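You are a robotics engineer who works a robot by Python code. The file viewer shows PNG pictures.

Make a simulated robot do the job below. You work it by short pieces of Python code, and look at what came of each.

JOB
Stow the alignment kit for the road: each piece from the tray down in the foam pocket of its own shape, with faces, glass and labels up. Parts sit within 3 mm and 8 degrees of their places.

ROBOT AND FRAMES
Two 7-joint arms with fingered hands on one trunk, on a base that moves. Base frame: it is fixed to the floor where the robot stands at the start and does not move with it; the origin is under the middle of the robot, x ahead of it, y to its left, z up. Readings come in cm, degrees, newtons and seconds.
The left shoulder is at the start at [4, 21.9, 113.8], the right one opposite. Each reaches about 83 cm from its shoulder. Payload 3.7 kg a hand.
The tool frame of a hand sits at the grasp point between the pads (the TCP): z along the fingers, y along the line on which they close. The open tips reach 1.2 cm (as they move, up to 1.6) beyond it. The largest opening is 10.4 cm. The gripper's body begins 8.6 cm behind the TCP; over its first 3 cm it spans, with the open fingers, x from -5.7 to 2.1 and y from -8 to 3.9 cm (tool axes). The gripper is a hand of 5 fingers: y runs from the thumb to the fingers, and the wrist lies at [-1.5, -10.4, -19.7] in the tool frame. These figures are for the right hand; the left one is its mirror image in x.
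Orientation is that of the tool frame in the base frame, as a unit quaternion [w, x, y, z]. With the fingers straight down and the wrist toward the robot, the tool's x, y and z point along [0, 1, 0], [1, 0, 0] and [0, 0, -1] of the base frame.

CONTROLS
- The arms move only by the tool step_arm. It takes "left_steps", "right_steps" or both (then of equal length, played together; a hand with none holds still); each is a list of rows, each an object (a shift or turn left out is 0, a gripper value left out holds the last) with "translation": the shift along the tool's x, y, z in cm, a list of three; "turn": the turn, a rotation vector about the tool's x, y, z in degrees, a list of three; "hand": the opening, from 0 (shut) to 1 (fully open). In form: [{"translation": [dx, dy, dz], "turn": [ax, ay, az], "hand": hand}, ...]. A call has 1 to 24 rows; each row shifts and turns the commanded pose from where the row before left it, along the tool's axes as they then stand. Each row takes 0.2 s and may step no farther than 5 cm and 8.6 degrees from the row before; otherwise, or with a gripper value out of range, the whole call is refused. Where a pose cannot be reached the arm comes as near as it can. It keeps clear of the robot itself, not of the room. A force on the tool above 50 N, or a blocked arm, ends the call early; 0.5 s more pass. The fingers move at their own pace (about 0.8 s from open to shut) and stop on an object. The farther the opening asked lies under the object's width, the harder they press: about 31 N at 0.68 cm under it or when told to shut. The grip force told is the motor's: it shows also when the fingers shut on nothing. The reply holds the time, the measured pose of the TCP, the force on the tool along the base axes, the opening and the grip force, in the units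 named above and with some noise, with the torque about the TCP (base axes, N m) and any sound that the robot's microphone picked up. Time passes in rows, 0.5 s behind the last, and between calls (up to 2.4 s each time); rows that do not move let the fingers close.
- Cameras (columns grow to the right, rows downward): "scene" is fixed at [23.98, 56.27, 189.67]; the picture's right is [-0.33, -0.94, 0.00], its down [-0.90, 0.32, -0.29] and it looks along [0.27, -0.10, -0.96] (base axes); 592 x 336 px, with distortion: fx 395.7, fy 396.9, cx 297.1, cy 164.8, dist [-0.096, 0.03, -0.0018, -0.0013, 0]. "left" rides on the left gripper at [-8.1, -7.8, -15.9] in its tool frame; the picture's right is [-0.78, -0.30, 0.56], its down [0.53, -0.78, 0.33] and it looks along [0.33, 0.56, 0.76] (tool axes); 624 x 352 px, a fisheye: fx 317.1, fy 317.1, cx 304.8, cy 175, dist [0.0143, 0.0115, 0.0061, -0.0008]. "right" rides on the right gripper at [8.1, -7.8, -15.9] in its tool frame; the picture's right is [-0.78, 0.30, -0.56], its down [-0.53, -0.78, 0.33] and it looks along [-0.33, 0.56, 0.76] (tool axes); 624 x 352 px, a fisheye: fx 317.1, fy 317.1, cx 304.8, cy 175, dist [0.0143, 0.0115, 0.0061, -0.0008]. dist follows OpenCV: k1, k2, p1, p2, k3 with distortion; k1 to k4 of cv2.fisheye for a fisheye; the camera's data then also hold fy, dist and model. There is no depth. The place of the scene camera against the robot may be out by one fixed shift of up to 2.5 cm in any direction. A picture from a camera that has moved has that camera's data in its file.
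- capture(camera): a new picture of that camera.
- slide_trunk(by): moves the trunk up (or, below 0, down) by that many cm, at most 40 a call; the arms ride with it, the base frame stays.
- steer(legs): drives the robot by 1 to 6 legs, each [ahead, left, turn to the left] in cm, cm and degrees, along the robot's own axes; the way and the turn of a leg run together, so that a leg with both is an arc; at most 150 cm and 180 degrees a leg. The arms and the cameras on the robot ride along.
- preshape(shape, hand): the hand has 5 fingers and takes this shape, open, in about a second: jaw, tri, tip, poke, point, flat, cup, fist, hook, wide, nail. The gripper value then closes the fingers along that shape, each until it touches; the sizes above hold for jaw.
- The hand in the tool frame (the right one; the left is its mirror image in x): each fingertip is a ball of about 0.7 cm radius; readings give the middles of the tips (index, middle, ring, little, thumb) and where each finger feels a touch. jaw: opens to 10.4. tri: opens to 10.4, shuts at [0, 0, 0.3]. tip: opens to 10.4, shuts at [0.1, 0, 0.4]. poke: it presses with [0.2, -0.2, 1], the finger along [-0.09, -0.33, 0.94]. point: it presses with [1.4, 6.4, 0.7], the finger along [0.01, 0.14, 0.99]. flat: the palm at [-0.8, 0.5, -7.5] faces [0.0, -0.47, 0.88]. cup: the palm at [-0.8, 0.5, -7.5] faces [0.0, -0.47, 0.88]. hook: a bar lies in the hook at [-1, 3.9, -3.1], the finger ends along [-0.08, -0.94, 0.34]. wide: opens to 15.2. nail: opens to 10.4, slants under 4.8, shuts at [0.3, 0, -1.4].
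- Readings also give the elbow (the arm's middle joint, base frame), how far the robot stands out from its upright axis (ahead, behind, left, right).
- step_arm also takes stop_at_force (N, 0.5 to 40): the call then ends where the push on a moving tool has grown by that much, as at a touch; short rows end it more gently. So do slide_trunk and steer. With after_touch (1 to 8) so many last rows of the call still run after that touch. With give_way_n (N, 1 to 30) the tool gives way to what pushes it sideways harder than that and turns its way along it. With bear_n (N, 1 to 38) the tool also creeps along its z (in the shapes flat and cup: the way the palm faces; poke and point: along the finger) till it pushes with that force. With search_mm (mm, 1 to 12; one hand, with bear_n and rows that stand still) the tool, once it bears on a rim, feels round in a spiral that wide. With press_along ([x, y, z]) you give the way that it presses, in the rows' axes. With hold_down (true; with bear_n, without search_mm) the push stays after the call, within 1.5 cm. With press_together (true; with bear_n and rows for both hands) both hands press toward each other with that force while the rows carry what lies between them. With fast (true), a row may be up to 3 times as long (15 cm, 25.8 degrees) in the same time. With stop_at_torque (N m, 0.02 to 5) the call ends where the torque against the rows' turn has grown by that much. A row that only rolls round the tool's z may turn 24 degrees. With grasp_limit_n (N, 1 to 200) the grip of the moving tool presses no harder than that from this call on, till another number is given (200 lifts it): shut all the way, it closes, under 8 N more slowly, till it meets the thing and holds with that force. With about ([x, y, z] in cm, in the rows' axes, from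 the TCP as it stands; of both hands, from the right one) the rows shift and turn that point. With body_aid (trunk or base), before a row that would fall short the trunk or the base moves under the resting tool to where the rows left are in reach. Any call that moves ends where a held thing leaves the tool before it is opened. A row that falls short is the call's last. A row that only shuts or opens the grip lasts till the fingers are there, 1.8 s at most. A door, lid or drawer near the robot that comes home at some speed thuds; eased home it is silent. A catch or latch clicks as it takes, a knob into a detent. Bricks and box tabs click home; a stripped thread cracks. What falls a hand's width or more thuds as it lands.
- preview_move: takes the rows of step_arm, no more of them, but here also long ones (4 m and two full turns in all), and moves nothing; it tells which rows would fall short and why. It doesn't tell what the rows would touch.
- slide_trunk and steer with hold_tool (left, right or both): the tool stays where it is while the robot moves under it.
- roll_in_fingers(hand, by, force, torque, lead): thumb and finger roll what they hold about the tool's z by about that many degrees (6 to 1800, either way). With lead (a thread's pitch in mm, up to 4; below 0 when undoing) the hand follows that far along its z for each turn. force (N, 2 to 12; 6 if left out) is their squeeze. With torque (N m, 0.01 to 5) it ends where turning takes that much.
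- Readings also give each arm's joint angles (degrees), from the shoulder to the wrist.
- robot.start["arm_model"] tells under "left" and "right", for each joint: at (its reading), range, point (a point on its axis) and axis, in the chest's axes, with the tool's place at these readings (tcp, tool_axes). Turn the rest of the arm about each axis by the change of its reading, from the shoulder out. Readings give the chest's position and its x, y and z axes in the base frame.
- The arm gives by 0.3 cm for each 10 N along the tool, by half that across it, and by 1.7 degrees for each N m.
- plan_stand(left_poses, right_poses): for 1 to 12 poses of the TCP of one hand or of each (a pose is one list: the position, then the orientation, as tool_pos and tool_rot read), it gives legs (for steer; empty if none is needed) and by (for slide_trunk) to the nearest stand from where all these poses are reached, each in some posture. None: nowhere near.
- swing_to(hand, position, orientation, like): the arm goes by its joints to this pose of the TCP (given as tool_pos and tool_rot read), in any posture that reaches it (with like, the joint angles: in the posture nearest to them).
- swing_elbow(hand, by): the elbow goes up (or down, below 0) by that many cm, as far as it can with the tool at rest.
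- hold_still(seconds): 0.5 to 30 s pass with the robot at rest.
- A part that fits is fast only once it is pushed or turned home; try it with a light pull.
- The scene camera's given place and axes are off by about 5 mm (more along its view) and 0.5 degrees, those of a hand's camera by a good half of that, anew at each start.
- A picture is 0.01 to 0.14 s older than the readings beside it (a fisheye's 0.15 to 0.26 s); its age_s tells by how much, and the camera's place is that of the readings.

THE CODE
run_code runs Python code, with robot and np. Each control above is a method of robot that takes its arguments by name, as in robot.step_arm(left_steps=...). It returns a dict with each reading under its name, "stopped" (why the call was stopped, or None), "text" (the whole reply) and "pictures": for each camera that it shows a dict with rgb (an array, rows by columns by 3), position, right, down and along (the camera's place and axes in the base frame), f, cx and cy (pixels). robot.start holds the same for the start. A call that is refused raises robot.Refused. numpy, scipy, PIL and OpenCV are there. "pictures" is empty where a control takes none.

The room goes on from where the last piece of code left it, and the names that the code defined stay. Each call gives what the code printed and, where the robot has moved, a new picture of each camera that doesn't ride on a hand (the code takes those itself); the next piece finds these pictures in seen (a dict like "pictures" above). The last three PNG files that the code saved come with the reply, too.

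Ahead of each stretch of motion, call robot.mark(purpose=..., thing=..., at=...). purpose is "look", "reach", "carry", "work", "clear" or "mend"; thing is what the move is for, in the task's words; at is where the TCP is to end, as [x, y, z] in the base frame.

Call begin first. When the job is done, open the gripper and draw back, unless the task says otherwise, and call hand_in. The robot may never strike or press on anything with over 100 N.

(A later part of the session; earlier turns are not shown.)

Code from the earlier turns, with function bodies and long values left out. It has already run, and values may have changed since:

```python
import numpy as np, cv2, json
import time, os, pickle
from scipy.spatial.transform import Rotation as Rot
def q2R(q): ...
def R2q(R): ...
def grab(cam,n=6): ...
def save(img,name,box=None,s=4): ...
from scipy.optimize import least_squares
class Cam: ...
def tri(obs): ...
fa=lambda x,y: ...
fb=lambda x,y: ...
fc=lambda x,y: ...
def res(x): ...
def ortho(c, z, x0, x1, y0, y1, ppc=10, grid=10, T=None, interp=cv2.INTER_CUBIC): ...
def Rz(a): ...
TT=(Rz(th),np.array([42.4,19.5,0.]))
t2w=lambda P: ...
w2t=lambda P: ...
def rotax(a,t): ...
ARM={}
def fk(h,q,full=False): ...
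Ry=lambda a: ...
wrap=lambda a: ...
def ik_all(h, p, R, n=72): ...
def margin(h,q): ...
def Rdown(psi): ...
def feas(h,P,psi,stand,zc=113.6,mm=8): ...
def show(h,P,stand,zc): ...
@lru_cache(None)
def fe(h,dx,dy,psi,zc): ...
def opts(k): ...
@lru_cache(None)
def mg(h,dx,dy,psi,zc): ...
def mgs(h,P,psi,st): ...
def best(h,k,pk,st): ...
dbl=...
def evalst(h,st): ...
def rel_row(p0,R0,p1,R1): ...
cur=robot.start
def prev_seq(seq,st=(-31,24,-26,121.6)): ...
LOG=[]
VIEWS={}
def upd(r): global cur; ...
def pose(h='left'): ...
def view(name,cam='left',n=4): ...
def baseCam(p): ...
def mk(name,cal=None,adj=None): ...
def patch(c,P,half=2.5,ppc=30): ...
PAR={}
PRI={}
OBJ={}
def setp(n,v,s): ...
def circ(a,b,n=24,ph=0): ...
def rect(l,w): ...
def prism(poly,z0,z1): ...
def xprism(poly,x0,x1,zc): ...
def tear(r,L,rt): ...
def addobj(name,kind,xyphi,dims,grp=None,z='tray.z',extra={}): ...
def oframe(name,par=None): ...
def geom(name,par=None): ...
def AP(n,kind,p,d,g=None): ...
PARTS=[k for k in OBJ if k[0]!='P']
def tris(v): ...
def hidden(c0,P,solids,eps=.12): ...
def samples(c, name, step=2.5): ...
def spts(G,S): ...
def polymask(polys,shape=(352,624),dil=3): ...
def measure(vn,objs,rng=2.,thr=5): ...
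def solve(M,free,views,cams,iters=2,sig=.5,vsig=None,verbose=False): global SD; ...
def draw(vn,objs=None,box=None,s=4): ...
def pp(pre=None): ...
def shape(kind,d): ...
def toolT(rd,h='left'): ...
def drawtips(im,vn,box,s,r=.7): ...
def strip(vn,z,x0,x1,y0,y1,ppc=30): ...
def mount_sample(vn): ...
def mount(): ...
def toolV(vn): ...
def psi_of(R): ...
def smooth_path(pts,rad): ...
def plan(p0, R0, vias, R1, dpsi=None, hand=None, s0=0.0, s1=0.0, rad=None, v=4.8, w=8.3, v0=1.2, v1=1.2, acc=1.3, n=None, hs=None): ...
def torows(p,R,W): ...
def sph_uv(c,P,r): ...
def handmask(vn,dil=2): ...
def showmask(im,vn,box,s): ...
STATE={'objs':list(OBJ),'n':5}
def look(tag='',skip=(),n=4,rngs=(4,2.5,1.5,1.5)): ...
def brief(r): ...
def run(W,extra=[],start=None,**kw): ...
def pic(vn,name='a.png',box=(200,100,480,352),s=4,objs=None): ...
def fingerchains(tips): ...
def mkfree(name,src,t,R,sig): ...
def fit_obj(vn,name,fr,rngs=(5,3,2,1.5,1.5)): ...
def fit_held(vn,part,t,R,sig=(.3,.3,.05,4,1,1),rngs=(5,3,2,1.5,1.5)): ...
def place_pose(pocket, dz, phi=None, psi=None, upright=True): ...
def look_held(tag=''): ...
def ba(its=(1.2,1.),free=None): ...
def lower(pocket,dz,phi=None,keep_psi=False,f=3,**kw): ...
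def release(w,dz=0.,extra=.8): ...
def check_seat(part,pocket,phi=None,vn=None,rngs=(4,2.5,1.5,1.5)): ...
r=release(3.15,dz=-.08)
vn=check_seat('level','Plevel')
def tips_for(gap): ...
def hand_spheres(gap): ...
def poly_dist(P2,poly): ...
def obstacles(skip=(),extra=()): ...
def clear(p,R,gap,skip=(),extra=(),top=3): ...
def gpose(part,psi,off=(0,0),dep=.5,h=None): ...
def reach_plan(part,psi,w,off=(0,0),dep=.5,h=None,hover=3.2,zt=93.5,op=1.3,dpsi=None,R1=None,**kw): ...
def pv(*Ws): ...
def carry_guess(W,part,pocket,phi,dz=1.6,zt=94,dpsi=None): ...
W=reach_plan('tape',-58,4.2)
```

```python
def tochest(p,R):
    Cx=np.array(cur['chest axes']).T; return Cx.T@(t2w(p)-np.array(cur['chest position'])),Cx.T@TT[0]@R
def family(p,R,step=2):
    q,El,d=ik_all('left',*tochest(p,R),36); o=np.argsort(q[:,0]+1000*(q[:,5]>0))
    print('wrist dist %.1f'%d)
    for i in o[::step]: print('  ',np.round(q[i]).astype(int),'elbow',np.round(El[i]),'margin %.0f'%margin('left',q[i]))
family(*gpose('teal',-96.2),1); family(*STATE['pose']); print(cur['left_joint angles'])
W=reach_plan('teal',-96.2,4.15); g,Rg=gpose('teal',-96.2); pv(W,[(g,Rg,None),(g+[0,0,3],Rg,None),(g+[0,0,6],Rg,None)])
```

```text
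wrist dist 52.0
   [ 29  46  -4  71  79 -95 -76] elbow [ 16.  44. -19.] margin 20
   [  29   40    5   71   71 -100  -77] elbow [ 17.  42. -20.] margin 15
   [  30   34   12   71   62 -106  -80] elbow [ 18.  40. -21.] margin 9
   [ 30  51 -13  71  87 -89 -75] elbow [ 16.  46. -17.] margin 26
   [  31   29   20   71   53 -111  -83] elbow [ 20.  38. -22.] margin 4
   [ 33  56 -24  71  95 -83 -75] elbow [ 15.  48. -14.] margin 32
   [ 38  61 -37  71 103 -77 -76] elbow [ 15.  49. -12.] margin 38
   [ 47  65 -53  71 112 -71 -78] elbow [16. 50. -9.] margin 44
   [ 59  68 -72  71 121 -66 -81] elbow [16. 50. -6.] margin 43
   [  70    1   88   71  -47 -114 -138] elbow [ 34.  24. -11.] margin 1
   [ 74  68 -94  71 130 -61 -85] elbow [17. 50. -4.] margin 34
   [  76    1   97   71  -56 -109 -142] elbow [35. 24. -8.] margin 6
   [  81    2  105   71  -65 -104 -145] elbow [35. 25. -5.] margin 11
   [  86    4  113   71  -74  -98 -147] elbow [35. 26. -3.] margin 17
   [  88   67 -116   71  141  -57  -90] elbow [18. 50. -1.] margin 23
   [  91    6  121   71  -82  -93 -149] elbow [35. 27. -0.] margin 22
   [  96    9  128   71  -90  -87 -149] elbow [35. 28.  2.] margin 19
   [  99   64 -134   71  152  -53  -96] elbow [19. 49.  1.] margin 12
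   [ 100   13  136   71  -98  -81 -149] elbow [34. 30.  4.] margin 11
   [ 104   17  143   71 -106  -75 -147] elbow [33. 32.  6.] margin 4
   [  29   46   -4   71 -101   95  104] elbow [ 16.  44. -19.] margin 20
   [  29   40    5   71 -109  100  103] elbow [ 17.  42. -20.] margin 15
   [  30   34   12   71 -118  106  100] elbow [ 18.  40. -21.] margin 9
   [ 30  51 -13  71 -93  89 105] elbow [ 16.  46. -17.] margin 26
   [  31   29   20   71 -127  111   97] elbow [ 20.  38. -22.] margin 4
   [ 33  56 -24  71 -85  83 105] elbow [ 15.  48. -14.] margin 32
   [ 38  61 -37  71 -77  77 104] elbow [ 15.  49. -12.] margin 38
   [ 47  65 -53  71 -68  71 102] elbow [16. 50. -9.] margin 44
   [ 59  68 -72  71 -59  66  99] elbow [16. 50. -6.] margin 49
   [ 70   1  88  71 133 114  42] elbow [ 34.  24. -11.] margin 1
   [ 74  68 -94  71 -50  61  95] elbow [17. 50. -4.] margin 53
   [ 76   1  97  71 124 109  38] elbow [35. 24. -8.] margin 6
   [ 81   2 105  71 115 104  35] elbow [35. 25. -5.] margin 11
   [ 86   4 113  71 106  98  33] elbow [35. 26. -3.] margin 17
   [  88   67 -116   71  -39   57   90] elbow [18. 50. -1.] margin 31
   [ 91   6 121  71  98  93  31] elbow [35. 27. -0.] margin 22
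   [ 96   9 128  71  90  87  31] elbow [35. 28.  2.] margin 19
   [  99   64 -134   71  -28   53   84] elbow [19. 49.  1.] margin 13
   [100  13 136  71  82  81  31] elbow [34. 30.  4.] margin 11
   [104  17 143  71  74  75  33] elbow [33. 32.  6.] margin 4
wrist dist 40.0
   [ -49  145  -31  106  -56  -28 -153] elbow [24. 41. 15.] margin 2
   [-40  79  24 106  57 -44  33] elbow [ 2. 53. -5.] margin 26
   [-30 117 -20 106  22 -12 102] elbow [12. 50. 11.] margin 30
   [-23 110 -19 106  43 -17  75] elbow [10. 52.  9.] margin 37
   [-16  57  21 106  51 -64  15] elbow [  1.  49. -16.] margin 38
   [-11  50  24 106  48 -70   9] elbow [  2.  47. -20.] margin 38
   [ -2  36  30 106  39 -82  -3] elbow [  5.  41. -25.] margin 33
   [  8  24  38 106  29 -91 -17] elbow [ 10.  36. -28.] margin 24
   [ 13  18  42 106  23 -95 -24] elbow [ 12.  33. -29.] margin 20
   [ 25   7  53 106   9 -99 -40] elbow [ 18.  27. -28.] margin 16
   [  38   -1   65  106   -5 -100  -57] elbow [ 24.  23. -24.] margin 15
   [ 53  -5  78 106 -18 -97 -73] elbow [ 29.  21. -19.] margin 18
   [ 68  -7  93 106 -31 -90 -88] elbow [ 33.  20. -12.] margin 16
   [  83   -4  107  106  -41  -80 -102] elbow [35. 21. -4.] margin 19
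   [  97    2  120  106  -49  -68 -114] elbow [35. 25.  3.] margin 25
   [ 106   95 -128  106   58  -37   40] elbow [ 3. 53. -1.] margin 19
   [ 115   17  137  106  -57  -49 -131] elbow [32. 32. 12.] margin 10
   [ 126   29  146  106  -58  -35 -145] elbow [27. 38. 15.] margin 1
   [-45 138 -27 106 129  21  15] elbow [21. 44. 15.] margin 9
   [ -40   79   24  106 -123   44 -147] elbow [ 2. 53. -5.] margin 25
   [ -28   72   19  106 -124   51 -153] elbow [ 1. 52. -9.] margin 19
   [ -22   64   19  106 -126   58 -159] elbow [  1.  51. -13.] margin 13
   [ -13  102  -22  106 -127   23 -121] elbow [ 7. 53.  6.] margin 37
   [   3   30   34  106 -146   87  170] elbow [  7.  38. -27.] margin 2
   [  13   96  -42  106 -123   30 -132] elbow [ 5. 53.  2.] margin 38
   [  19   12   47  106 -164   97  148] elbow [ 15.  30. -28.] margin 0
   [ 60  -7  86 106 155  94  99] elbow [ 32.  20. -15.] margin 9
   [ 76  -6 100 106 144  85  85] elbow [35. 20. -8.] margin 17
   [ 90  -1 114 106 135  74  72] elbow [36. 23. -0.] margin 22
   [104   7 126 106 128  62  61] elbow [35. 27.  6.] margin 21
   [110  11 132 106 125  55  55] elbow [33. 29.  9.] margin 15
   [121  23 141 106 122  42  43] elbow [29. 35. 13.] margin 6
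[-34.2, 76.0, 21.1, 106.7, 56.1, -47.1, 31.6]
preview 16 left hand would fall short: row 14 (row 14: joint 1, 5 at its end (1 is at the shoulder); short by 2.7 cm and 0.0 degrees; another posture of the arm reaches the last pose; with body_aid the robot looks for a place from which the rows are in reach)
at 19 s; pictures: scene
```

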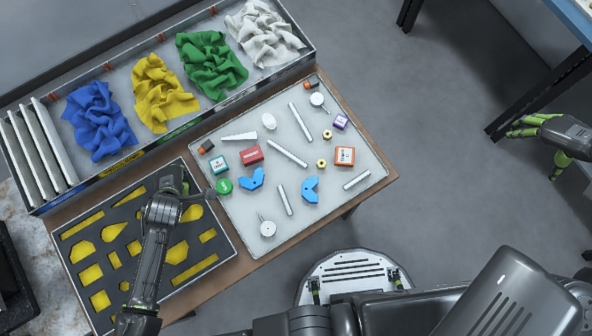

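```python
def jac(h,q):
    p,R,P,A=fk(h,q,True); return p,R,np.vstack([np.cross(A,p-P).T/100,A.T])
def track(q,poses,wts=np.ones(7),kn=0.,qn=None,sub=2,h='left'):
    q=np.array(q,float); out=[]; rng=ARM[h]['rng']; Wi=np.diag(1/np.array(wts,float))
    for (p1,R1) in poses:
        p0_,R0__=fk(h,q); rv=Rot.from_matrix(R1@R0__.T).as_rotvec()
        for s in range(1,sub+1):
            pt=p0_+(p1-p0_)*s/sub; Rt=Rot.from_rotvec(rv*s/sub).as_matrix()@R0__
            for it in range(3):
                p,R,J=jac(h,q); e=np.r_[(pt-p)/100,Rot.from_matrix(Rt@R.T).as_rotvec()]; Jp=Wi@J.T@np.linalg.inv(J@Wi@J.T+1e-6*np.eye(6))
                dq=np.degrees(Jp@e)
                if kn and it==0: dq+=(np.eye(7)-Jp@J)@(kn*((rng.mean(1) if qn is None else qn)-q))
                q=np.clip(q+np.clip(dq,-20,20),rng[:,0],rng[:,1])
        out.append(q.copy())
    return np.array(out)
Ls=[l for l in LOG if 'left_joint angles' in l]
for i,l in enumerate(Ls): print(i,l['t'],l['left_joint angles'],l['right_joint angles'])
def line(h,qa,qb,n):
    pa,Ra=fk(h,qa); pb,Rb=fk(h,qb); rv=Rot.from_matrix(Rb@Ra.T).as_rotvec(); return [(pa+(pb-pa)*i/n,Rot.from_rotvec(rv*i/n).as_matrix()@Ra) for i in range(1,n+1)]
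for h,a,b,n in(('left',3,4,10),('left',4,5,6),('left',6,7,9),('right',3,4,10)):
    qa,qb=np.array(Ls[a][h+'_joint angles']),np.array(Ls[b][h+'_joint angles']); print(h,'real',qb)
    for kn in(0,.01,.03): print('    ',kn,track(qa,line(h,qa,qb,n),kn=kn,h=h)[-1])
```

```text
0 0.0 [-26.4, 72.9, 76.4, 129.2, 91.6, -104.1, 23.1] [116.1, 12.2, -72.8, 97.0, -99.1, 105.8, -98.0]
1 3.1 [-26.4, 72.9, 76.3, 129.1, 91.7, -104.0, 23.1] [116.2, 12.1, -72.8, 97.0, -99.0, 105.9, -98.0]
2 4.6 [-26.4, 72.7, 76.3, 129.2, 91.6, -104.0, 22.9] [116.1, 12.1, -72.8, 97.1, -99.1, 105.9, -97.9]
3 5.5 [-26.4, 72.8, 76.4, 129.2, 91.6, -104.0, 23.0] [116.1, 12.1, -72.7, 97.0, -99.1, 105.9, -97.9]
4 8.7 [-39.7, 66.1, 24.9, 135.1, 43.8, -60.4, 37.3] [100.6, 87.6, -65.1, 134.0, -76.1, 79.6, -160.4]
5 10.5 [-36.0, 65.2, 14.9, 130.5, 37.6, -55.4, 38.5] [100.6, 87.6, -65.1, 134.0, -76.1, 79.6, -160.4]
6 12.2 [-36.0, 64.9, 14.6, 130.5, 37.2, -55.3, 38.6] [100.6, 87.6, -65.1, 134.0, -76.1, 79.6, -160.4]
7 14.5 [-35.4, 75.5, 24.5, 107.3, 57.7, -49.0, 29.4] [100.8, 87.4, -64.8, 133.7, -75.9, 80.0, -160.4]
8 16.2 [-34.3, 76.4, 21.2, 106.3, 56.9, -46.7, 30.8] [100.8, 87.4, -64.8, 133.7, -75.9, 80.0, -160.4]
9 17.6 [-34.1, 76.2, 21.1, 106.5, 56.3, -47.1, 31.5] [100.8, 87.4, -64.8, 133.7, -75.9, 80.0, -160.4]
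10 19.3 [-34.2, 76.0, 21.1, 106.7, 56.1, -47.1, 31.6] [100.8, 87.4, -64.8, 133.7, -75.9, 80.0, -160.4]
left real [-39.7  66.1  24.9 135.1  43.8 -60.4  37.3]
     0 [-35.77  62.29  23.51 135.1   44.09 -63.5   33.65]
     0.01 [-29.19  54.11  22.47 135.1   43.99 -70.12  26.22]
     0.03 [-23.53  45.38  23.02 135.1   42.92 -77.11  18.56]
left real [-36.   65.2  14.9 130.5  37.6 -55.4  38.5]
     0 [-36.18  65.48  14.9  130.5   37.55 -55.21  38.8 ]
     0.01 [-34.43  62.62  14.98 130.5   38.04 -57.16  35.78]
     0.03 [-32.11  58.41  15.38 130.5   38.54 -60.06  31.48]
left real [-35.4  75.5  24.5 107.3  57.7 -49.   29.4]
     0 [-33.24  74.23  23.54 107.3   57.39 -50.26  28.35]
     0.01 [-28.08  70.51  21.92 107.3   56.37 -53.9   25.34]
     0.03 [-22.26  64.95  21.4  107.3   54.52 -59.19  20.97]
right real [ 100.6   87.6  -65.1  134.   -76.1   79.6 -160.4]
     0 [  91.59   87.37  -55.86  134.    -76.28   80.07 -160.28]
     0.01 [  91.24   87.36  -55.5   134.    -76.29   80.09 -160.28]
     0.03 [  88.63   87.27  -52.82  134.    -76.35   80.25 -160.24]
at 19 s; pictures: none, as the robot has not moved
```

```python
DATA=[]
for h,a,b,n in(('left',3,4,10),('left',4,5,6),('left',6,7,9),('right',3,4,10),('left',7,8,4)):
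    qa,qb=np.array(Ls[a][h+'_joint angles']),np.array(Ls[b][h+'_joint angles']); DATA.append((h,qa,qb,line(h,qa,qb,n)))
def rs(x): return np.concatenate([track(qa,P,wts=np.exp(x),h=h)[-1]-qb for h,qa,qb,P in DATA]+[x*.7])
o=least_squares(rs,np.zeros(7),max_nfev=15); WT=np.exp(o.x); print(WT,o.fun[:-7].reshape(-1,7))
def sim(W,q=None,wts=None): return track(cur['left_joint angles'] if q is None else q,[tochest(p,R) for p,R,_ in W],wts=WT if wts is None else wts)
W=reach_plan('teal',-96.2,4.15)
for w in(WT,np.ones(7)): print(np.round(sim(W+[(g,Rg,None)],wts=w))[::2])
W=reach_plan('tape',-58,4.2); print(np.round(sim(W+carry_guess(W,'tape','Ptape',50)))[::2])
```

```text
[1.24 0.38 1.85 1.   0.55 1.45 1.46] [[ 0.01 -0.01 -0.   -0.    0.   -0.01 -0.01]
 [-0.29  0.46  0.   -0.   -0.09  0.31  0.49]
 [-0.16  0.09  0.08  0.    0.02  0.09  0.07]
 [-0.23 -0.    0.24 -0.   -0.    0.01  0.  ]
 [-0.47  0.28  0.21  0.    0.05  0.27  0.24]]
[[-35.  75.  25. 107.  58. -50.  29.]
 [-37.  78.  30. 105.  73. -49.  10.]
 [-38.  85.  27. 100.  92. -43. -13.]
 [-43.  96.  23.  94. 118. -39. -41.]
 [-53. 105.  27.  87. 140. -43. -67.]
 [-62. 113.  32.  78. 152. -51. -87.]
 [-66. 118.  32.  74. 159. -53. -97.]]
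[[-35.  76.  25. 107.  58. -49.  29.]
 [-36.  78.  29. 105.  73. -49.  10.]
 [-34.  84.  24. 100.  92. -44. -13.]
 [-39.  97.  18.  94. 120. -38. -42.]
 [-53. 105.  28.  87. 139. -43. -67.]
 [-64. 112.  36.  78. 149. -52. -85.]
 [-66. 118.  34.  74. 157. -53. -96.]]
place psi -8 [20.86 62.65 90.6 ] [('s_level', 8.42), ('bin', 9), ('rim', 9)]
[[-35.  75.  25. 107.  58. -50.  29.]
 [-37.  76.  32. 109.  70. -51.  12.]
 [-38.  80.  30. 110.  82. -48.  -4.]
 [-41.  88.  24. 109.  96. -39. -21.]
 [-50.  96.  19. 106. 102. -24. -25.]
 [-39.  84.  24. 109.  93. -42. -21.]
 [-37.  66.  39. 113.  78. -60.  -9.]
 [-39.  57.  48. 114.  69. -66.  -2.]
 [-39.  50.  54. 113.  61. -70.   5.]
 [-39.  47.  52. 109.  59. -67.   2.]]
at 19 s; pictures: none, as the robot has not moved
```

```python
mL=ARM['left']; KX=np.array([[[0,-a[2],a[1]],[a[2],0,-a[0]],[-a[1],a[0],0]] for a in mL['ax']]); KK=KX@KX
def bfk(q):
    n=len(q); R=np.tile(np.eye(3),(n,1,1)); t=np.zeros((n,3)); P=np.zeros((n,7,3)); A=np.zeros((n,7,3)); a=np.radians(q-mL['at'])
    for i in range(7):
        P[:,i]=R@mL['pt'][i]+t; A[:,i]=R@mL['ax'][i]
        R=R@(np.eye(3)+np.sin(a[:,i])[:,None,None]*KX[i]+(1-np.cos(a[:,i]))[:,None,None]*KK[i]); t=P[:,i]-R@mL['pt'][i]
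    return R@mL['tcp']+t,R@mL['R'],P,A
def btrack(q,Ps,Rs):
    q=q.copy(); wi=1/WT; mm=np.full(len(q),99.); ez=np.full(len(q),99.); jm=np.zeros(len(q)); rng=mL['rng']
    for k in range(Ps.shape[1]):
        q0=q.copy()
        for it in range(2):
            p,R,P,A=bfk(q); J=np.concatenate([np.cross(A,p[:,None]-P)/100,A],2); E=Rs[:,k]@R.transpose(0,2,1)
            e=np.c_[(Ps[:,k]-p)/100,.5*np.c_[E[:,2,1]-E[:,1,2],E[:,0,2]-E[:,2,0],E[:,1,0]-E[:,0,1]]]
            JW=J*wi[None,:,None]; dq=np.degrees((JW@np.linalg.solve(J.transpose(0,2,1)@JW+1e-5*np.eye(6),e[...,None]))[...,0]); q=np.clip(q+np.clip(dq,-25,25),rng[:,0]-5,rng[:,1]+5)
        m=np.minimum(q-rng[:,0],rng[:,1]-q); m[:,3]=np.minimum((q[:,3]-22),rng[3,1]-q[:,3]+8); mm=np.minimum(mm,m.min(1)); ez=np.minimum(ez,P[:,3,2]); jm=np.maximum(jm,np.abs(q-q0).max(1))
    return q,mm,ez,jm
def grasp_opts(k):
    kind=OBJ[k]['kind']; d=oframe(k)[2]
    if kind=='lbox': return [(g,d['l'],(0,0),0) for g in(0,90,180,-90)],[0,90,180,-90]
    if kind=='cyl': return [(g,2*d['r'],(0,0),0) for g in(20,0,-20,-40,-58)],None
    if kind=='nut': return [(30+g,2.39,(0,0),0) for g in range(0,360,60)],list(range(0,360,60))
    if kind=='mirror': return [(g,3.4,(0,0),0) for g in(90,-90)],[0,180]
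    if kind=='box': return [(g,3.65,(0,0),0) for g in(90,-90)]+[(g,5.67,(0,0),2) for g in(0,180)],[0,180]
    if kind=='plug': return [(g,2.06,(-.6,0),0) for g in(90,-90)]+[(180,4.26,(0,0),6),(0,4.26,(0,0),12)],[0,180]
    if kind=='rod': return [(g,1.75,(0,0),0) for g in(90,-90)],[0,180]
    if kind=='wedge': return [(g,1.85,(-1.,0),0) for g in(90,-90)],[0]
    if kind=='dial': return [(s*g,4.06,(0,0),0) for g in(60,75,90,105,120,135) for s in(1,-1)],[0]
    if kind=='br': return [(0,3.7,(-.35,0),0),(180,2.9,(-.75,0),0),(90,6.96,(1.1,0),10),(-90,6.96,(1.1,0),10)],[0]
TARG={k:['P'+k] for k in('wedge','mirror','purple','orange','teal','magnet','tape')}
for a,b,p_,q_ in dbl: TARG[a]=TARG[b]=['P'+p_,'P'+q_]
PH={pk:(oframe(k)[2].get('h',1.56)) for k in TARG for pk in TARG[k]}; PH['Plevel']=1.85
DEP=lambda k:.72 if OBJ[k]['kind']=='rod' else .5
def build_opts(rem):
    OPT=[]
    for k in rem:
        G,Sy=grasp_opts(k); t,Rk,d=oframe(k)
        for g,w,off,pen in G:
            ps=wrap(d['phi']+g); p,R=gpose(k,ps,off,DEP(k)); cl=dict(clear(p,R,w+1.2,[k],top=30))
            if min(cl.get('rim',9)+.15,cl.get('bin',9))<.25: continue
            for pk in TARG[k]:
                tp,Rp,dp=oframe(pk)
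                for p2 in ([wrap(dp['phi']+s+g) for s in Sy] if Sy else [ps,ps+25,ps+50,0]):
                    if abs(p2)>130: continue
                    R2=Rdown(p2); pp_=tp-R2@((t-p)@R); pp_[2]=max(pp_[2],PAR['foam.z']+PAR['foam.h']+1.17)
                    S=hand_spheres(w+1.2); C=S[:,:3]@R2.T+pp_; c2={}
                    for o in PH:
                        if o!=pk and np.linalg.norm(oframe(o)[0][:2]-pp_[:2])<14:
                            v=geom(o)[0][0]; c2[o]=float((np.hypot(poly_dist(C[:,:2],v[:len(v)//2,:2])+.1,np.maximum(C[:,2]-PAR['foam.z']-PH[o],0))-S[:,3]).min())
                    for ps1 in([ps] if abs(ps)<150 else [ps,ps-360*np.sign(ps)]):
                        OPT.append(dict(k=k,g=g,w=w,off=off,pen=pen,ps=ps1,p=p,pk=pk,p2=p2,pp=pp_,cl={a:b for a,b in cl.items() if b<.8 and a not in('rim','bin')},c2={a:b for a,b in c2.items() if b<.6}))
    return OPT
rem=[k for k in PARTS if k!='level']; OPT=build_opts(rem); print(len(OPT))
NS=26
def seg(pa,psa,pb,psb):
    u=np.linspace(0,1,NS-3)[:,None]; P=pa[:,None]+(pb-pa)[:,None]*u[None]; P[...,2]=93.5; ps=psa[:,None]+(psb-psa)[:,None]*u[None,:,0]
    P=np.concatenate([(pa[:,None]+P[:,:1])/2,P,(pb[:,None]+P[:,-1:])/2,pb[:,None]],1); ps=np.c_[psa,ps,psb,psb]
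    a=np.radians(ps); R=np.zeros(a.shape+(3,3)); R[...,0,0]=-np.sin(a); R[...,1,0]=np.cos(a); R[...,0,1]=np.cos(a); R[...,1,1]=np.sin(a); R[...,2,2]=-1
    Cx=np.array(cur['chest axes']).T; return (t2w(P)-np.array(cur['chest position']))@Cx,Cx.T@TT[0]@R
def swung(q,dz):
    q=np.array(q,float); z0=fk('left',q,True)[2][3,2]; p0_,R0__=fk('left',q)
    for i in range(80):
        p,R,J=jac('left',q); n=np.linalg.svd(J)[2][-1]; z=fk('left',q,True)[2][3,2]; s=fk('left',q+n,True)[2][3,2]-z
        if (z-z0-dz)*np.sign(dz)>=0 or abs(s)<.01: break
        q=track(q+2*n*np.sign(s*dz),[(p0_,R0__)],sub=1)[-1]
    return q
def search(OPT,rem,filled,q0,p0_,ps0,B=40,first=None):
    beam=[(0.,frozenset(rem),frozenset(filled),np.array(q0,float),p0_,ps0,[])]
    for step in range(len(rem)):
        C=[]
        for b in beam:
            qs=[(0,b[3])]
            if b[3][1]>60: qs.append((-10,swung(b[3],-10)))
            for oi,o in enumerate(OPT):
                if o['k'] not in b[1] or o['pk'] in b[2]: continue
                if first and step<len(first) and o['k']!=first[step]: continue
                c1=min([v for a,v in o['cl'].items() if a in b[1]]+[9]); c2=min([v for a,v in o['c2'].items() if a in b[2]]+[9])
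                if c1<.25 or c2<.1: continue
                for sw,q in qs: C.append((b,oi,sw,q,c1,c2))
        if len(C)>5000: C=[C[i] for i in np.random.choice(len(C),5000,replace=False)]
        pa=np.array([c[0][4] for c in C]); psa=np.array([c[0][5] for c in C]); O=[OPT[c[1]] for c in C]
        pb=np.array([o['p'] for o in O]); psb=np.array([o['ps'] for o in O]); pc=np.array([o['pp'] for o in O]); psc=np.array([o['p2'] for o in O])
        q1,m1,e1,j1=btrack(np.array([c[3] for c in C]),*seg(pa,psa,pb,psb)); q2,m2,e2,j2=btrack(q1,*seg(pb,psb,pc,psc)); m=np.minimum(m1,m2)
        rows=np.maximum(np.linalg.norm(pb-pa,axis=1)/4.8,abs(psb-psa)/8.3)+np.maximum(np.linalg.norm(pc-pb,axis=1)/4.8,abs(psc-psb)/8.3)
        cost=rows+np.maximum(14-m,0)*1.5+np.maximum(4-m,0)*10+np.maximum(-22-np.minimum(e1,e2),0)*3+np.maximum(np.maximum(j1,j2)-25,0)*.5+np.array([o['pen']+(10 if c[2] else 0)+20*max(.6-c[4],0)+20*max(.45-c[5],0) for c,o in zip(C,O)])
        for o,c in zip(O,cost): HB[(o['k'])]=min(HB.get(o['k'],1e9),c)
        nb=[];seen_=set()
        sc=np.array([c[0][0] for c in C])+cost; hs=sc+np.array([sum(HE.get(k,25) for k in c[0][1] if k!=o['k']) for c,o in zip(C,O)])
        for i in np.argsort(hs):
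            b=C[i][0]; o=O[i]; key=(b[1]-{o['k']},b[2]|{o['pk']},o['k'],round(q2[i][1]/20))
            if key in seen_: continue
            seen_.add(key); nb.append((sc[i],key[0],key[1],q2[i],o['pp'],o['p2'],b[6]+[(C[i][1],C[i][2],round(m1[i]),round(m2[i]),round(cost[i]),C[i][4],round(C[i][5],2),np.round(q1[i]).astype(int),np.round(q2[i]).astype(int))]))
            if len(nb)>=B: break
        beam=nb
    return beam[0]
def showplan(b):
    print('cost',b[0])
    for oi,sw,m1,m2,c,c1,c2,q1,q2 in b[6]: o=OPT[oi]; print('%-7s g%4d psi %5.0f -> %-8s %5.0f sw %3d marg %3d %3d cost %3d clr %s %s'%(o['k'],o['g'],o['ps'],o['pk'],o['p2'],sw,m1,m2,c,c1,c2),q1,q2)
HB={};HE={}; t=time.time()
b=search(OPT,rem,['Plevel'],cur['left_joint angles'],STATE['pose'][0],psi_of(STATE['pose'][1]),B=6); showplan(b); print(time.time()-t,{k:round(v) for k,v in HB.items()})
```

```text
287
Traceback (most recent call last):
  File "code31", line 101, in <module>
    b=search(OPT,rem,['Plevel'],cur['left_joint angles'],STATE['pose'][0],psi_of(STATE['pose'][1]),B=6); showplan(b); print(time.time()-t,{k:round(v) for k,v in HB.items()})
  File "code31", line 84, in search
    q1,m1,e1,j1=btrack(np.array([c[3] for c in C]),*seg(pa,psa,pb,psb)); q2,m2,e2,j2=btrack(q1,*seg(pb,psb,pc,psc)); m=np.minimum(m1,m2)
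                                                    ~~~^^^^^^^^^^^^^^^
  File "code31", line 57, in seg
    u=np.linspace(0,1,NS-3)[:,None]; P=pa[:,None]+(pb-pa)[:,None]*u[None]; P[...,2]=93.5; ps=psa[:,None]+(psb-psa)[:,None]*u[None,:,0]
                                                  ~~~~~~~~~~~~~~~^~~~~~~~
ValueError: operands could not be broadcast together with shapes (0,1) (1,23,1)
at 19 s; pictures: none, as the robot has not moved
```

```python
for k in rem:
    oo=[o for o in OPT if o['k']==k]; print(k,len(oo),round(HB.get(k,-1)))
    if k in('nutA','nutB','dialA','dialB','tape'): oo=oo[::7]
    for o in oo[:10]: print('    g',o['g'],'ps %.0f'%o['ps'],o['pk'],'%.0f'%o['p2'],o['cl'],{a:round(b,2) for a,b in o['c2'].items()})
```

```text
orange 12 21
    g 0 ps -38 Porange -0 {} {'Pshort1': 0.33}
    g 0 ps -38 Porange 90 {} {'Phex1': 0.6, 'Plevel': 0.26}
    g 0 ps -38 Porange -90 {} {'Phex1': 0.16, 'Plevel': 0.54}
    g 90 ps 52 Porange 90 {'nutB': 0.7} {'Phex1': 0.6, 'Plevel': 0.26}
    g 90 ps 52 Porange -90 {'nutB': 0.7} {'Phex1': 0.16, 'Plevel': 0.54}
    g 90 ps 52 Porange -0 {'nutB': 0.7} {'Pshort1': 0.33}
    g 180 ps 142 Porange -90 {} {'Phex1': 0.16, 'Plevel': 0.54}
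    g 180 ps 142 Porange -0 {} {'Pshort1': 0.33}
    g 180 ps 142 Porange 90 {} {'Phex1': 0.6, 'Plevel': 0.26}
    g -90 ps -128 Porange -90 {} {'Phex1': 0.16, 'Plevel': 0.54}
teal 15 12
    g 0 ps -6 Pteal -0 {'tape': -0.23, 'plugB': 0.76} {'Pmagnet': 0.44, 'Pshort2': 0.55}
    g 0 ps -6 Pteal 90 {'tape': -0.23, 'plugB': 0.76} {}
    g 0 ps -6 Pteal -90 {'tape': -0.23, 'plugB': 0.76} {}
    g 90 ps 84 Pteal 90 {} {}
    g 90 ps 84 Pteal -90 {} {}
    g 90 ps 84 Pteal -0 {} {'Pmagnet': 0.44, 'Pshort2': 0.55}
    g 180 ps 174 Pteal -90 {'tape': -0.16} {}
    g 180 ps -186 Pteal -90 {'tape': -0.16} {}
    g 180 ps 174 Pteal -0 {'tape': -0.16} {'Pmagnet': 0.44, 'Pshort2': 0.55}
    g 180 ps -186 Pteal -0 {'tape': -0.16} {'Pmagnet': 0.44, 'Pshort2': 0.55}
purple 15 26
    g 0 ps 29 Ppurple 0 {'dialA': 0.33} {'Pmirror': 0.37}
    g 0 ps 29 Ppurple 90 {'dialA': 0.33} {'Ptape': 0.57}
    g 0 ps 29 Ppurple -90 {'dialA': 0.33} {'Pplug1': 0.52}
    g 90 ps 119 Ppurple 90 {'nutA': -0.03} {'Ptape': 0.57}
    g 90 ps 119 Ppurple -90 {'nutA': -0.03} {'Pplug1': 0.52}
    g 90 ps 119 Ppurple 0 {'nutA': -0.03} {'Pmirror': 0.37}
    g 180 ps -151 Ppurple -90 {'dialA': 0.55} {'Pplug1': 0.52}
    g 180 ps 209 Ppurple -90 {'dialA': 0.55} {'Pplug1': 0.52}
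    g 180 ps -151 Ppurple 0 {'dialA': 0.55} {'Pmirror': 0.37}
    g 180 ps 209 Ppurple 0 {'dialA': 0.55} {'Pmirror': 0.37}
magnet 7 17
    g 90 ps 169 Pmagnet -0 {'brB': -0.07} {}
    g 90 ps -191 Pmagnet -0 {'brB': -0.07} {}
    g -90 ps -11 Pmagnet -0 {'brB': -0.09} {}
    g 0 ps 79 Pmagnet 90 {} {}
    g 0 ps 79 Pmagnet -90 {} {}
    g 180 ps -101 Pmagnet -90 {'rodLB': 0.76} {}
    g 180 ps -101 Pmagnet 90 {'rodLB': 0.76} {}
tape 20 13
    g 20 ps 20 Ptape 20 {'teal': -0.27} {'Pbr2': 0.44}
    g 0 ps 0 Ptape 0 {'teal': -0.33} {'Pbr2': 0.22}
    g -40 ps -40 Ptape 10 {'teal': -0.18} {'Pbr2': 0.27}
mirror 4 20
    g 90 ps 89 Pmirror 90 {'wedge': 0.4} {}
    g 90 ps 89 Pmirror -90 {'wedge': 0.4} {}
    g -90 ps -91 Pmirror -90 {'wedge': 0.45} {}
    g -90 ps -91 Pmirror 90 {'wedge': 0.45} {}
wedge 1 18
    g -90 ps -26 Pwedge -0 {'magnet': 0.26} {}
nutA 70 23
    g 30 ps -53 Phex1 120 {'purple': -0.12} {'Porange': 0.45, 'Pdial1': 0.47}
    g 30 ps -53 Phex2 -60 {'purple': -0.12} {}
    g 90 ps 7 Phex1 120 {'orange': 0.29} {'Porange': 0.45, 'Pdial1': 0.47}
    g 150 ps 67 Phex1 -60 {'rodLA': 0.41} {'Porange': 0.29}
    g 150 ps 67 Phex2 60 {'rodLA': 0.41} {}
    g 210 ps 127 Phex2 -60 {'purple': -0.17} {}
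    g 270 ps -173 Phex1 60 {'orange': 0.53} {'Porange': 0.47, 'Pdial1': 0.45}
    g 270 ps 187 Phex1 -60 {'orange': 0.53} {'Porange': 0.29}
    g 270 ps -173 Phex2 -120 {'orange': 0.53} {}
    g 330 ps -113 Phex1 -60 {'purple': 0.35, 'rodLA': 0.43} {'Porange': 0.29}
nutB 70 20
    g 30 ps 28 Phex1 120 {'rodLB': 0.23} {'Porange': 0.45, 'Pdial1': 0.47}
    g 30 ps 28 Phex2 -60 {'rodLB': 0.23} {}
    g 90 ps 88 Phex1 120 {'orange': 0.25, 'rodLB': 0.28, 'brA': 0.65} {'Porange': 0.45, 'Pdial1': 0.47}
    g 150 ps 148 Phex1 -60 {'brA': 0.05} {'Porange': 0.29}
    g 150 ps 148 Phex2 60 {'brA': 0.05} {}
    g 210 ps 208 Phex1 60 {'orange': 0.05} {'Porange': 0.47, 'Pdial1': 0.45}
    g 210 ps -152 Phex2 -0 {'orange': 0.05} {}
    g 210 ps 208 Phex2 -120 {'orange': 0.05} {}
    g 270 ps -92 Phex2 60 {'orange': -0.02} {}
    g 330 ps -32 Phex1 -60 {'brA': 0.33} {'Porange': 0.29}
rodLA 4 23
    g 90 ps 85 Plong1 -0 {} {}
    g 90 ps 85 Plong2 -0 {} {'Pbr2': 0.15}
    g -90 ps -95 Plong1 -0 {} {}
    g -90 ps -95 Plong2 -0 {} {'Pbr2': 0.15}
rodLB 4 19
    g 90 ps 113 Plong1 -0 {} {}
    g 90 ps 113 Plong2 -0 {} {'Pbr2': 0.15}
    g -90 ps -67 Plong1 -0 {} {}
    g -90 ps -67 Plong2 -0 {} {'Pbr2': 0.15}
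rodSA 0 -1
rodSB 4 20
    g 90 ps 79 Pshort1 -0 {'brA': 0.47} {}
    g 90 ps 79 Pshort2 -0 {'brA': 0.47} {}
    g -90 ps -101 Pshort1 -0 {'brA': 0.75} {}
    g -90 ps -101 Pshort2 -0 {'brA': 0.75} {}
brA 6 30
    g 0 ps -124 Pbr2 -0 {} {'Plong2': 0.36}
    g 180 ps 56 Pbr1 -0 {} {'Plong1': 0.56}
    g 90 ps -34 Pbr1 -90 {'nutB': 0.31} {'Pdial1': 0.4}
    g 90 ps -34 Pbr2 90 {'nutB': 0.31} {}
    g -90 ps 146 Pbr1 90 {'nutB': 0.72} {'Pdial1': 0.45}
    g -90 ps 146 Pbr2 -90 {'nutB': 0.72} {}
brB 7 14
    g 0 ps -2 Pbr2 -0 {'magnet': 0.36} {'Plong2': 0.36}
    g 180 ps 178 Pbr1 -0 {} {'Plong1': 0.56}
    g 180 ps -182 Pbr1 -0 {} {'Plong1': 0.56}
    g 90 ps 88 Pbr1 -90 {'tape': -0.33} {'Pdial1': 0.4}
    g 90 ps 88 Pbr2 90 {'tape': -0.33} {}
    g -90 ps -92 Pbr1 90 {'tape': -0.27} {'Pdial1': 0.45}
    g -90 ps -92 Pbr2 -90 {'tape': -0.27} {}
plugA 9 33
    g -90 ps -7 Pplug1 -90 {'dialA': 0.05} {'Ppurple': 0.53, 'Pmagnet': -0.04}
    g -90 ps -7 Pplug1 90 {'dialA': 0.05} {'Ppurple': 0.34, 'Pmagnet': 0.2}
    g -90 ps -7 Pplug2 -0 {'dialA': 0.05} {}
    g 180 ps -97 Pplug1 -0 {} {'Pdial1': 0.46}
    g 180 ps -97 Pplug2 -90 {} {}
    g 180 ps -97 Pplug2 90 {} {}
    g 0 ps 83 Pplug1 -0 {} {'Pdial1': 0.46}
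    g 0 ps 83 Pplug2 90 {} {}
    g 0 ps 83 Pplug2 -90 {} {}
plugB 15 11
    g 90 ps -169 Pplug1 90 {'teal': 0.69} {'Ppurple': 0.35, 'Pmagnet': 0.2}
    g 90 ps 191 Pplug1 90 {'teal': 0.69} {'Ppurple': 0.35, 'Pmagnet': 0.2}
    g 90 ps -169 Pplug1 -90 {'teal': 0.69} {'Ppurple': 0.52, 'Pmagnet': -0.04}
    g 90 ps 191 Pplug1 -90 {'teal': 0.69} {'Ppurple': 0.52, 'Pmagnet': -0.04}
    g 90 ps -169 Pplug2 -0 {'teal': 0.69} {}
    g 90 ps 191 Pplug2 -0 {'teal': 0.69} {}
    g -90 ps 11 Pplug1 -90 {'teal': 0.67} {'Ppurple': 0.53, 'Pmagnet': -0.04}
    g -90 ps 11 Pplug1 90 {'teal': 0.67} {'Ppurple': 0.34, 'Pmagnet': 0.2}
    g -90 ps 11 Pplug2 -0 {'teal': 0.67} {}
    g 180 ps -79 Pplug1 -0 {'wedge': 0.29} {'Pdial1': 0.46}
dialA 12 23
    g 60 ps -111 Pdial1 -30 {} {}
    g -105 ps 84 Pdial2 -15 {} {}
dialB 12 17
    g 60 ps 62 Pdial1 -30 {} {}
    g -105 ps -103 Pdial2 -15 {} {}
at 19 s; pictures: none, as the robot has not moved
```

```python
_go=grasp_opts
def grasp_opts(k):
    G,S=_go(k)
    if k=='rodSA': G=[(g,1.0,off,p) for g,w,off,p in G]
    return G,S
OPT=build_opts(rem); print(len(OPT),[ (o['ps'],o['pk'],o['cl']) for o in OPT if o['k']=='rodSA'])
HE=dict(HB); HE['rodSA']=30; HB={}; t=time.time()
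b=search(OPT,rem,['Plevel'],cur['left_joint angles'],STATE['pose'][0],psi_of(STATE['pose'][1]),B=8); showplan(b); print(time.time()-t,{k:round(v) for k,v in HB.items()})
```

```text
293 [(np.float64(-179.1458265042848), 'Pshort1', {'orange': 0.6}), (np.float64(180.8541734957152), 'Pshort1', {'orange': 0.6}), (np.float64(-179.1458265042848), 'Pshort2', {'orange': 0.6}), (np.float64(180.8541734957152), 'Pshort2', {'orange': 0.6}), (np.float64(0.8541734957152016), 'Pshort1', {'orange': 0.34}), (np.float64(0.8541734957152016), 'Pshort2', {'orange': 0.34})]
cost 477.057128627045
tape    g -58 psi   -58 -> Ptape      -58 sw   0 marg  17  26 cost  13 clr 0.41 9 [-49  96  19 106 102 -24 -25] [-36  59  46  85  97 -74 -62]
dialB   g-105 psi  -103 -> Pdial2     -15 sw   0 marg  23  23 cost  16 clr 9 9 [-41  82  14 124 103 -48 -60] [-32  49  35 119  50 -67  14]
dialA   g  90 psi   -81 -> Pdial1      -0 sw   0 marg  30  26 cost  23 clr 9 9 [ 54  14 -33  55  58 -70 -40] [ 22 103 -69  77 138 -15 -25]
brA     g   0 psi  -124 -> Pbr2        -0 sw   0 marg  27  20 cost  30 clr 9 9 [ 46  56 -60 108  97 -67 -59] [  66  121 -106  125   35  -28   67]
plugA   g -90 psi    -7 -> Pplug2      -0 sw   0 marg  19  13 cost  25 clr 9 9 [ 74  12 -85  49  43 -63  68] [  62  109 -100  136   23  -46   87]
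wedge   g -90 psi   -26 -> Pwedge      -0 sw   0 marg  13  51 cost  22 clr 0.26 9 [ 66  63 -85  95  50 -46  47] [ 64  92 -90  80  80 -30  25]
orange  g   0 psi   -38 -> Porange    -90 sw   0 marg  25  26 cost  23 clr 9 0.54 [ 65  35 -89 115  31 -74  75] [  69   81  -92   57  138  -73 -102]
mirror  g -90 psi   -91 -> Pmirror    -90 sw   0 marg  28  19 cost  18 clr 9 9 [ 74  44 -90  61 119 -53 -63] [  71  105 -105   71  145  -74 -118]
rodSB   g -90 psi  -101 -> Pshort1     -0 sw   0 marg  22  31 cost  20 clr 9 9 [ 66  76 -93 116 101 -41 -48] [ 70  86 -92  93  56 -40  53]
nutA    g  90 psi     7 -> Phex1       -0 sw   0 marg  16  16 cost  21 clr 9 9 [ 70  25 -90  96  36 -94 106] [ 67 102 -96  94  70 -28  35]
purple  g -90 psi   -61 -> Ppurple    -90 sw   0 marg  35  17 cost  26 clr 9 9 [ 72  32 -90  88  56 -47  32] [  67   91 -100   51  147  -81 -119]
nutB    g 330 psi   -32 -> Phex2      -60 sw   0 marg  20  14 cost  24 clr 9 9 [ 63  47 -88 122  29 -74  77] [  80  111 -114   65  150  -65 -104]
rodLA   g -90 psi   -95 -> Plong1      -0 sw   0 marg  18  22 cost  27 clr 9 9 [ 73  39 -89  68 111 -50 -53] [  67   87 -100   44  138  -34  -38]
plugB   g -90 psi    11 -> Pplug1      90 sw   0 marg  25  29 cost  20 clr 0.67 0.34 [ 72  66 -92  93  43 -61  81] [ 71  97 -97  90  57 -79 120]
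teal    g   0 psi    -6 -> Pteal       -0 sw   0 marg  29  20 cost  21 clr 9 9 [ 70  77 -93 108  40 -52  73] [  87  125 -114   80  121  -31  -37]
rodLB   g -90 psi   -67 -> Plong2      -0 sw   0 marg  19  12 cost  31 clr 9 0.15 [ 68  61 -89 104  71 -38   6] [  75  130 -116  135   27  -32   66]
brB     g -90 psi   -92 -> Pbr1        90 sw   0 marg  13  38 cost  45 clr 9 0.45 [ 45  73 -60  97 107 -53 -57] [ 45  89 -70  64  62 -71 103]
magnet  g -90 psi   -11 -> Pmagnet     -0 sw   0 marg  33  22 cost  23 clr 9 9 [ 50  65 -67 113  35 -68  70] [  68  111 -107   70  142  -27  -44]
rodSA   g  90 psi  -179 -> Pshort2     -0 sw   0 marg  26  10 cost  50 clr 9 9 [ 74  22 -93  81 114 -82 -98] [  69  132 -114   99  134  -16  -43]
35.2974693775177 {'orange': 21, 'teal': 12, 'purple': 26, 'magnet': 23, 'tape': 13, 'mirror': 18, 'wedge': 19, 'nutA': 21, 'nutB': 19, 'rodLA': 21, 'rodLB': 18, 'rodSA': 32, 'rodSB': 19, 'brA': 30, 'brB': 14, 'plugA': 25, 'plugB': 11, 'dialA': 23, 'dialB': 16}
at 19 s; pictures: none, as the robot has not moved
```

```python
b8=b; HE=dict(HB); HE.update(rodSA=45,brB=28,brA=33,rodLB=23,plugB=15,teal=16); t=time.time()
b=search(OPT,rem,['Plevel'],cur['left_joint angles'],STATE['pose'][0],psi_of(STATE['pose'][1]),B=22); showplan(b); print(time.time()-t)
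```

```text
cost 513.4174678748229
tape    g -58 psi   -58 -> Ptape      -33 sw   0 marg  17  26 cost  13 clr 0.41 9 [-49  96  19 106 102 -24 -25] [-38  50  51  98  79 -67 -33]
brB     g   0 psi    -2 -> Pbr2        -0 sw   0 marg  17  15 cost  17 clr 0.36 9 [  3  46 -13 127  17 -89  55] [-47  33  55 125  49 -68  12]
magnet  g -90 psi   -11 -> Pmagnet     -0 sw   0 marg  17  26 cost  17 clr 9 9 [ 19  47 -23 113  26 -81  47] [  5 110 -78  70  39  27  84]
orange  g   0 psi   -38 -> Porange    -90 sw   0 marg  14  20 cost  27 clr 9 0.54 [ 37  27 -55 115  19 -86  50] [ 36  78 -47  57 125 -78 -97]
dialB   g-135 psi  -133 -> Pdial2     -45 sw   0 marg  32  28 cost  17 clr 9 9 [ 28  81 -51 116 111 -66 -86] [ 14 106 -55 108 132 -14 -46]
rodSA   g -90 psi     1 -> Pshort1     -0 sw -10 marg  10  19 cost  36 clr 9 9 [  88   12 -118  117   49  -94  141] [ 101   85 -125   93   57  -38   55]
plugB   g -90 psi    11 -> Pplug2      -0 sw   0 marg  24  13 cost  10 clr 0.67 9 [  94   63 -123   93   47  -53   90] [ 103  116 -129  136   31  -55   66]
wedge   g -90 psi   -26 -> Pwedge      -0 sw   0 marg  13  20 cost  15 clr 9 9 [  94   60 -123   95   52  -35   61] [ 104   93 -127   80   78  -32   24]
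nutA    g  90 psi     7 -> Phex1       -0 sw   0 marg  22  21 cost  23 clr 9 9 [  93   19 -120   96   54  -77  123] [ 109  106 -126   94   67  -38   27]
purple  g -90 psi   -61 -> Ppurple      0 sw   0 marg  22  21 cost  26 clr 9 9 [  94   26 -123   88   63  -29   50] [ 113  123 -121   99   70  -44   11]
dialA   g  75 psi   -96 -> Pdial1     -15 sw   0 marg  19  20 cost  27 clr 9 9 [  83   19 -109   41  138  -50  -67] [ 110  104 -127   69  114  -39  -36]
teal    g   0 psi    -6 -> Pteal       -0 sw   0 marg  24  16 cost  17 clr 9 0.44 [  95   75 -123  108   40  -48   80] [ 108  131 -113   80   97  -46  -29]
rodLB   g -90 psi   -67 -> Plong1      -0 sw   0 marg  15  18 cost  25 clr 9 9 [  90   58 -119  104   74  -26   13] [  93   87 -129   44  143  -33  -40]
mirror  g -90 psi   -91 -> Pmirror    -90 sw   0 marg  20  24 cost  23 clr 9 9 [  87   42 -116   61  142  -46  -72] [ 106  109 -122   71  127  -82 -109]
nutB    g 270 psi   -92 -> Phex2      -60 sw   0 marg  26  25 cost  24 clr 9 9 [  92   49 -120  107   91  -26  -13] [ 113  118 -119   65  122  -76  -92]
plugA   g -90 psi    -7 -> Pplug1      90 sw   0 marg  27  23 cost  36 clr 9 0.2 [  85   10 -115   49   65  -52   77] [ 101   99 -122   90   53  -83  117]
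rodLA   g  90 psi    85 -> Plong2      -0 sw   0 marg  10   6 cost  41 clr 9 0.15 [  84    2 -117   38   88 -100  148] [  95  138 -122  135   41  -42   42]
rodSB   g -90 psi  -101 -> Pshort2     -0 sw   0 marg   8   8 cost  34 clr 0.75 9 [  73   75 -101  116  103  -39  -49] [  82  136 -114   99  111  -25  -28]
brA     g 180 psi    56 -> Pbr1        -0 sw   0 marg   0   0 cost  87 clr 9 0.56 [  82   29 -109  115   68 -109  172] [  92   97 -122   52  135  -34  -40]
95.880446434021
at 19 s; pictures: none, as the robot has not moved
```

```python
def runW(W,extra=[],**kw):
    if len(W)+len(extra)>24:
        k=len(W)//2; r=run(W[:k],**kw)
        if r['stopped']: return r
        return run(W[k:],extra=extra,**kw)
    return run(W,extra=extra,**kw)
def simrep(W):
    Q=sim(W); m=margin('left',Q); print('sim: min margin %.0f (joint %d) end'%(m.min(),1+np.minimum(Q-mL['rng'][:,0],mL['rng'][:,1]-Q)[m.argmin()].argmin()),np.round(Q[-1])); return Q
def refit_part(vn,part,rngs=(2.5,1.5,1.5)):
    old=np.array([PAR[part+k] for k in('.x','.y','.phi')]); sv={k:PRI[part+k] for k in('.x','.y','.phi')}
    for k,s in(('.x',.1),('.y',.1),('.phi',2)): PRI[part+k]=(PAR[part+k],s)
    s=fit_obj(vn,part,[part+k for k in('.x','.y','.phi')],rngs)
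    print('refit',part,s[0],round(s[1],2),np.array([PAR[part+k] for k in('.x','.y','.phi')])-old)
NAME=dict(tape='TIPS tin',dialA='dial gauge',dialB='dial gauge',brA='V bracket',brB='V bracket',plugA='black and orange head',plugB='black and orange head',wedge='taper gauge',orange='shim box C',teal='shim box B',purple='shim box A',mirror='mirror',
 rodSA='short rod',rodSB='short rod',rodLA='long rod',rodLB='long rod',nutA='brass nut',nutB='brass nut',magnet='magnet')
def mark(purpose,part,p): robot.mark(purpose=purpose,thing=NAME[part],at=[float(round(v,1)) for v in t2w(p)])
def reach(part,g,w,off=(0,0),op=1.2,dep=None,dpsi=None,go=True,hover=3.4,**kw):
    psi=wrap(PAR[part+'.phi']+g); W=reach_plan(part,psi,w,off,dep or DEP(part),op=op,dpsi=dpsi,hover=hover,**kw); STATE['g'].update(g=g,op=op)
    gp,Rg=gpose(part,psi,off,dep or DEP(part)); print('rows',len(W),'psi %.1f'%psi,'clear',clear(gp,Rg,w+op,[part])); simrep(W+[(gp,Rg,None)])
    if not pv(W,[(gp,Rg,None)] if len(W)<24 else []) or not go: return None
    mark('reach',part,gp); r=runW(W,extra=[{}] if len(W)!=24 else []); STATE['hand']=(w+op)/10.25
    vn=look('over '+part,skip=[part]); refit_part(vn,part); print('tips',r['left_fingertips']); return vn
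STATE['hand']=.44
p,R=STATE['pose']
vn=reach('tape',-58,4.22,op=1.1); pic(vn,'a.png',(200,60,560,352),4)
```

```text
rows 8 psi -58.0 clear [('rim', 0.12), ('teal', 0.44), ('brB', 0.72)]
sim: min margin 16 (joint 1) end [-50.  96.  19. 106. 102. -24. -25.]
preview 9 every row is in reach
t 21.5 stopped None tcp [22.77 41.75 90.68] F [0.3, 0.7, -0.8] gap 5.22 grip 0.1 q [-34.0, 88.7, 14.7, 108.8, 95.2, -36.6, -20.6]
L12 over tape fit 1209 0.34 adj [ 0.04  0.    0.36  0.09  0.06 -0.  ] tcp [22.71 41.83 91.06] psi -58.35 tilt [-0.11  0.24]
refit tape 43 0.35 [-0.02 -0.03  0.  ]
tips [[-0.93, 3.37, 0.46], [0.86, 3.37, 0.44], [2.54, -0.68, -5.65], [3.57, -0.79, -6.25], [-0.02, -3.37, 0.3]]
at 21 s; pictures: scene, a.png
```

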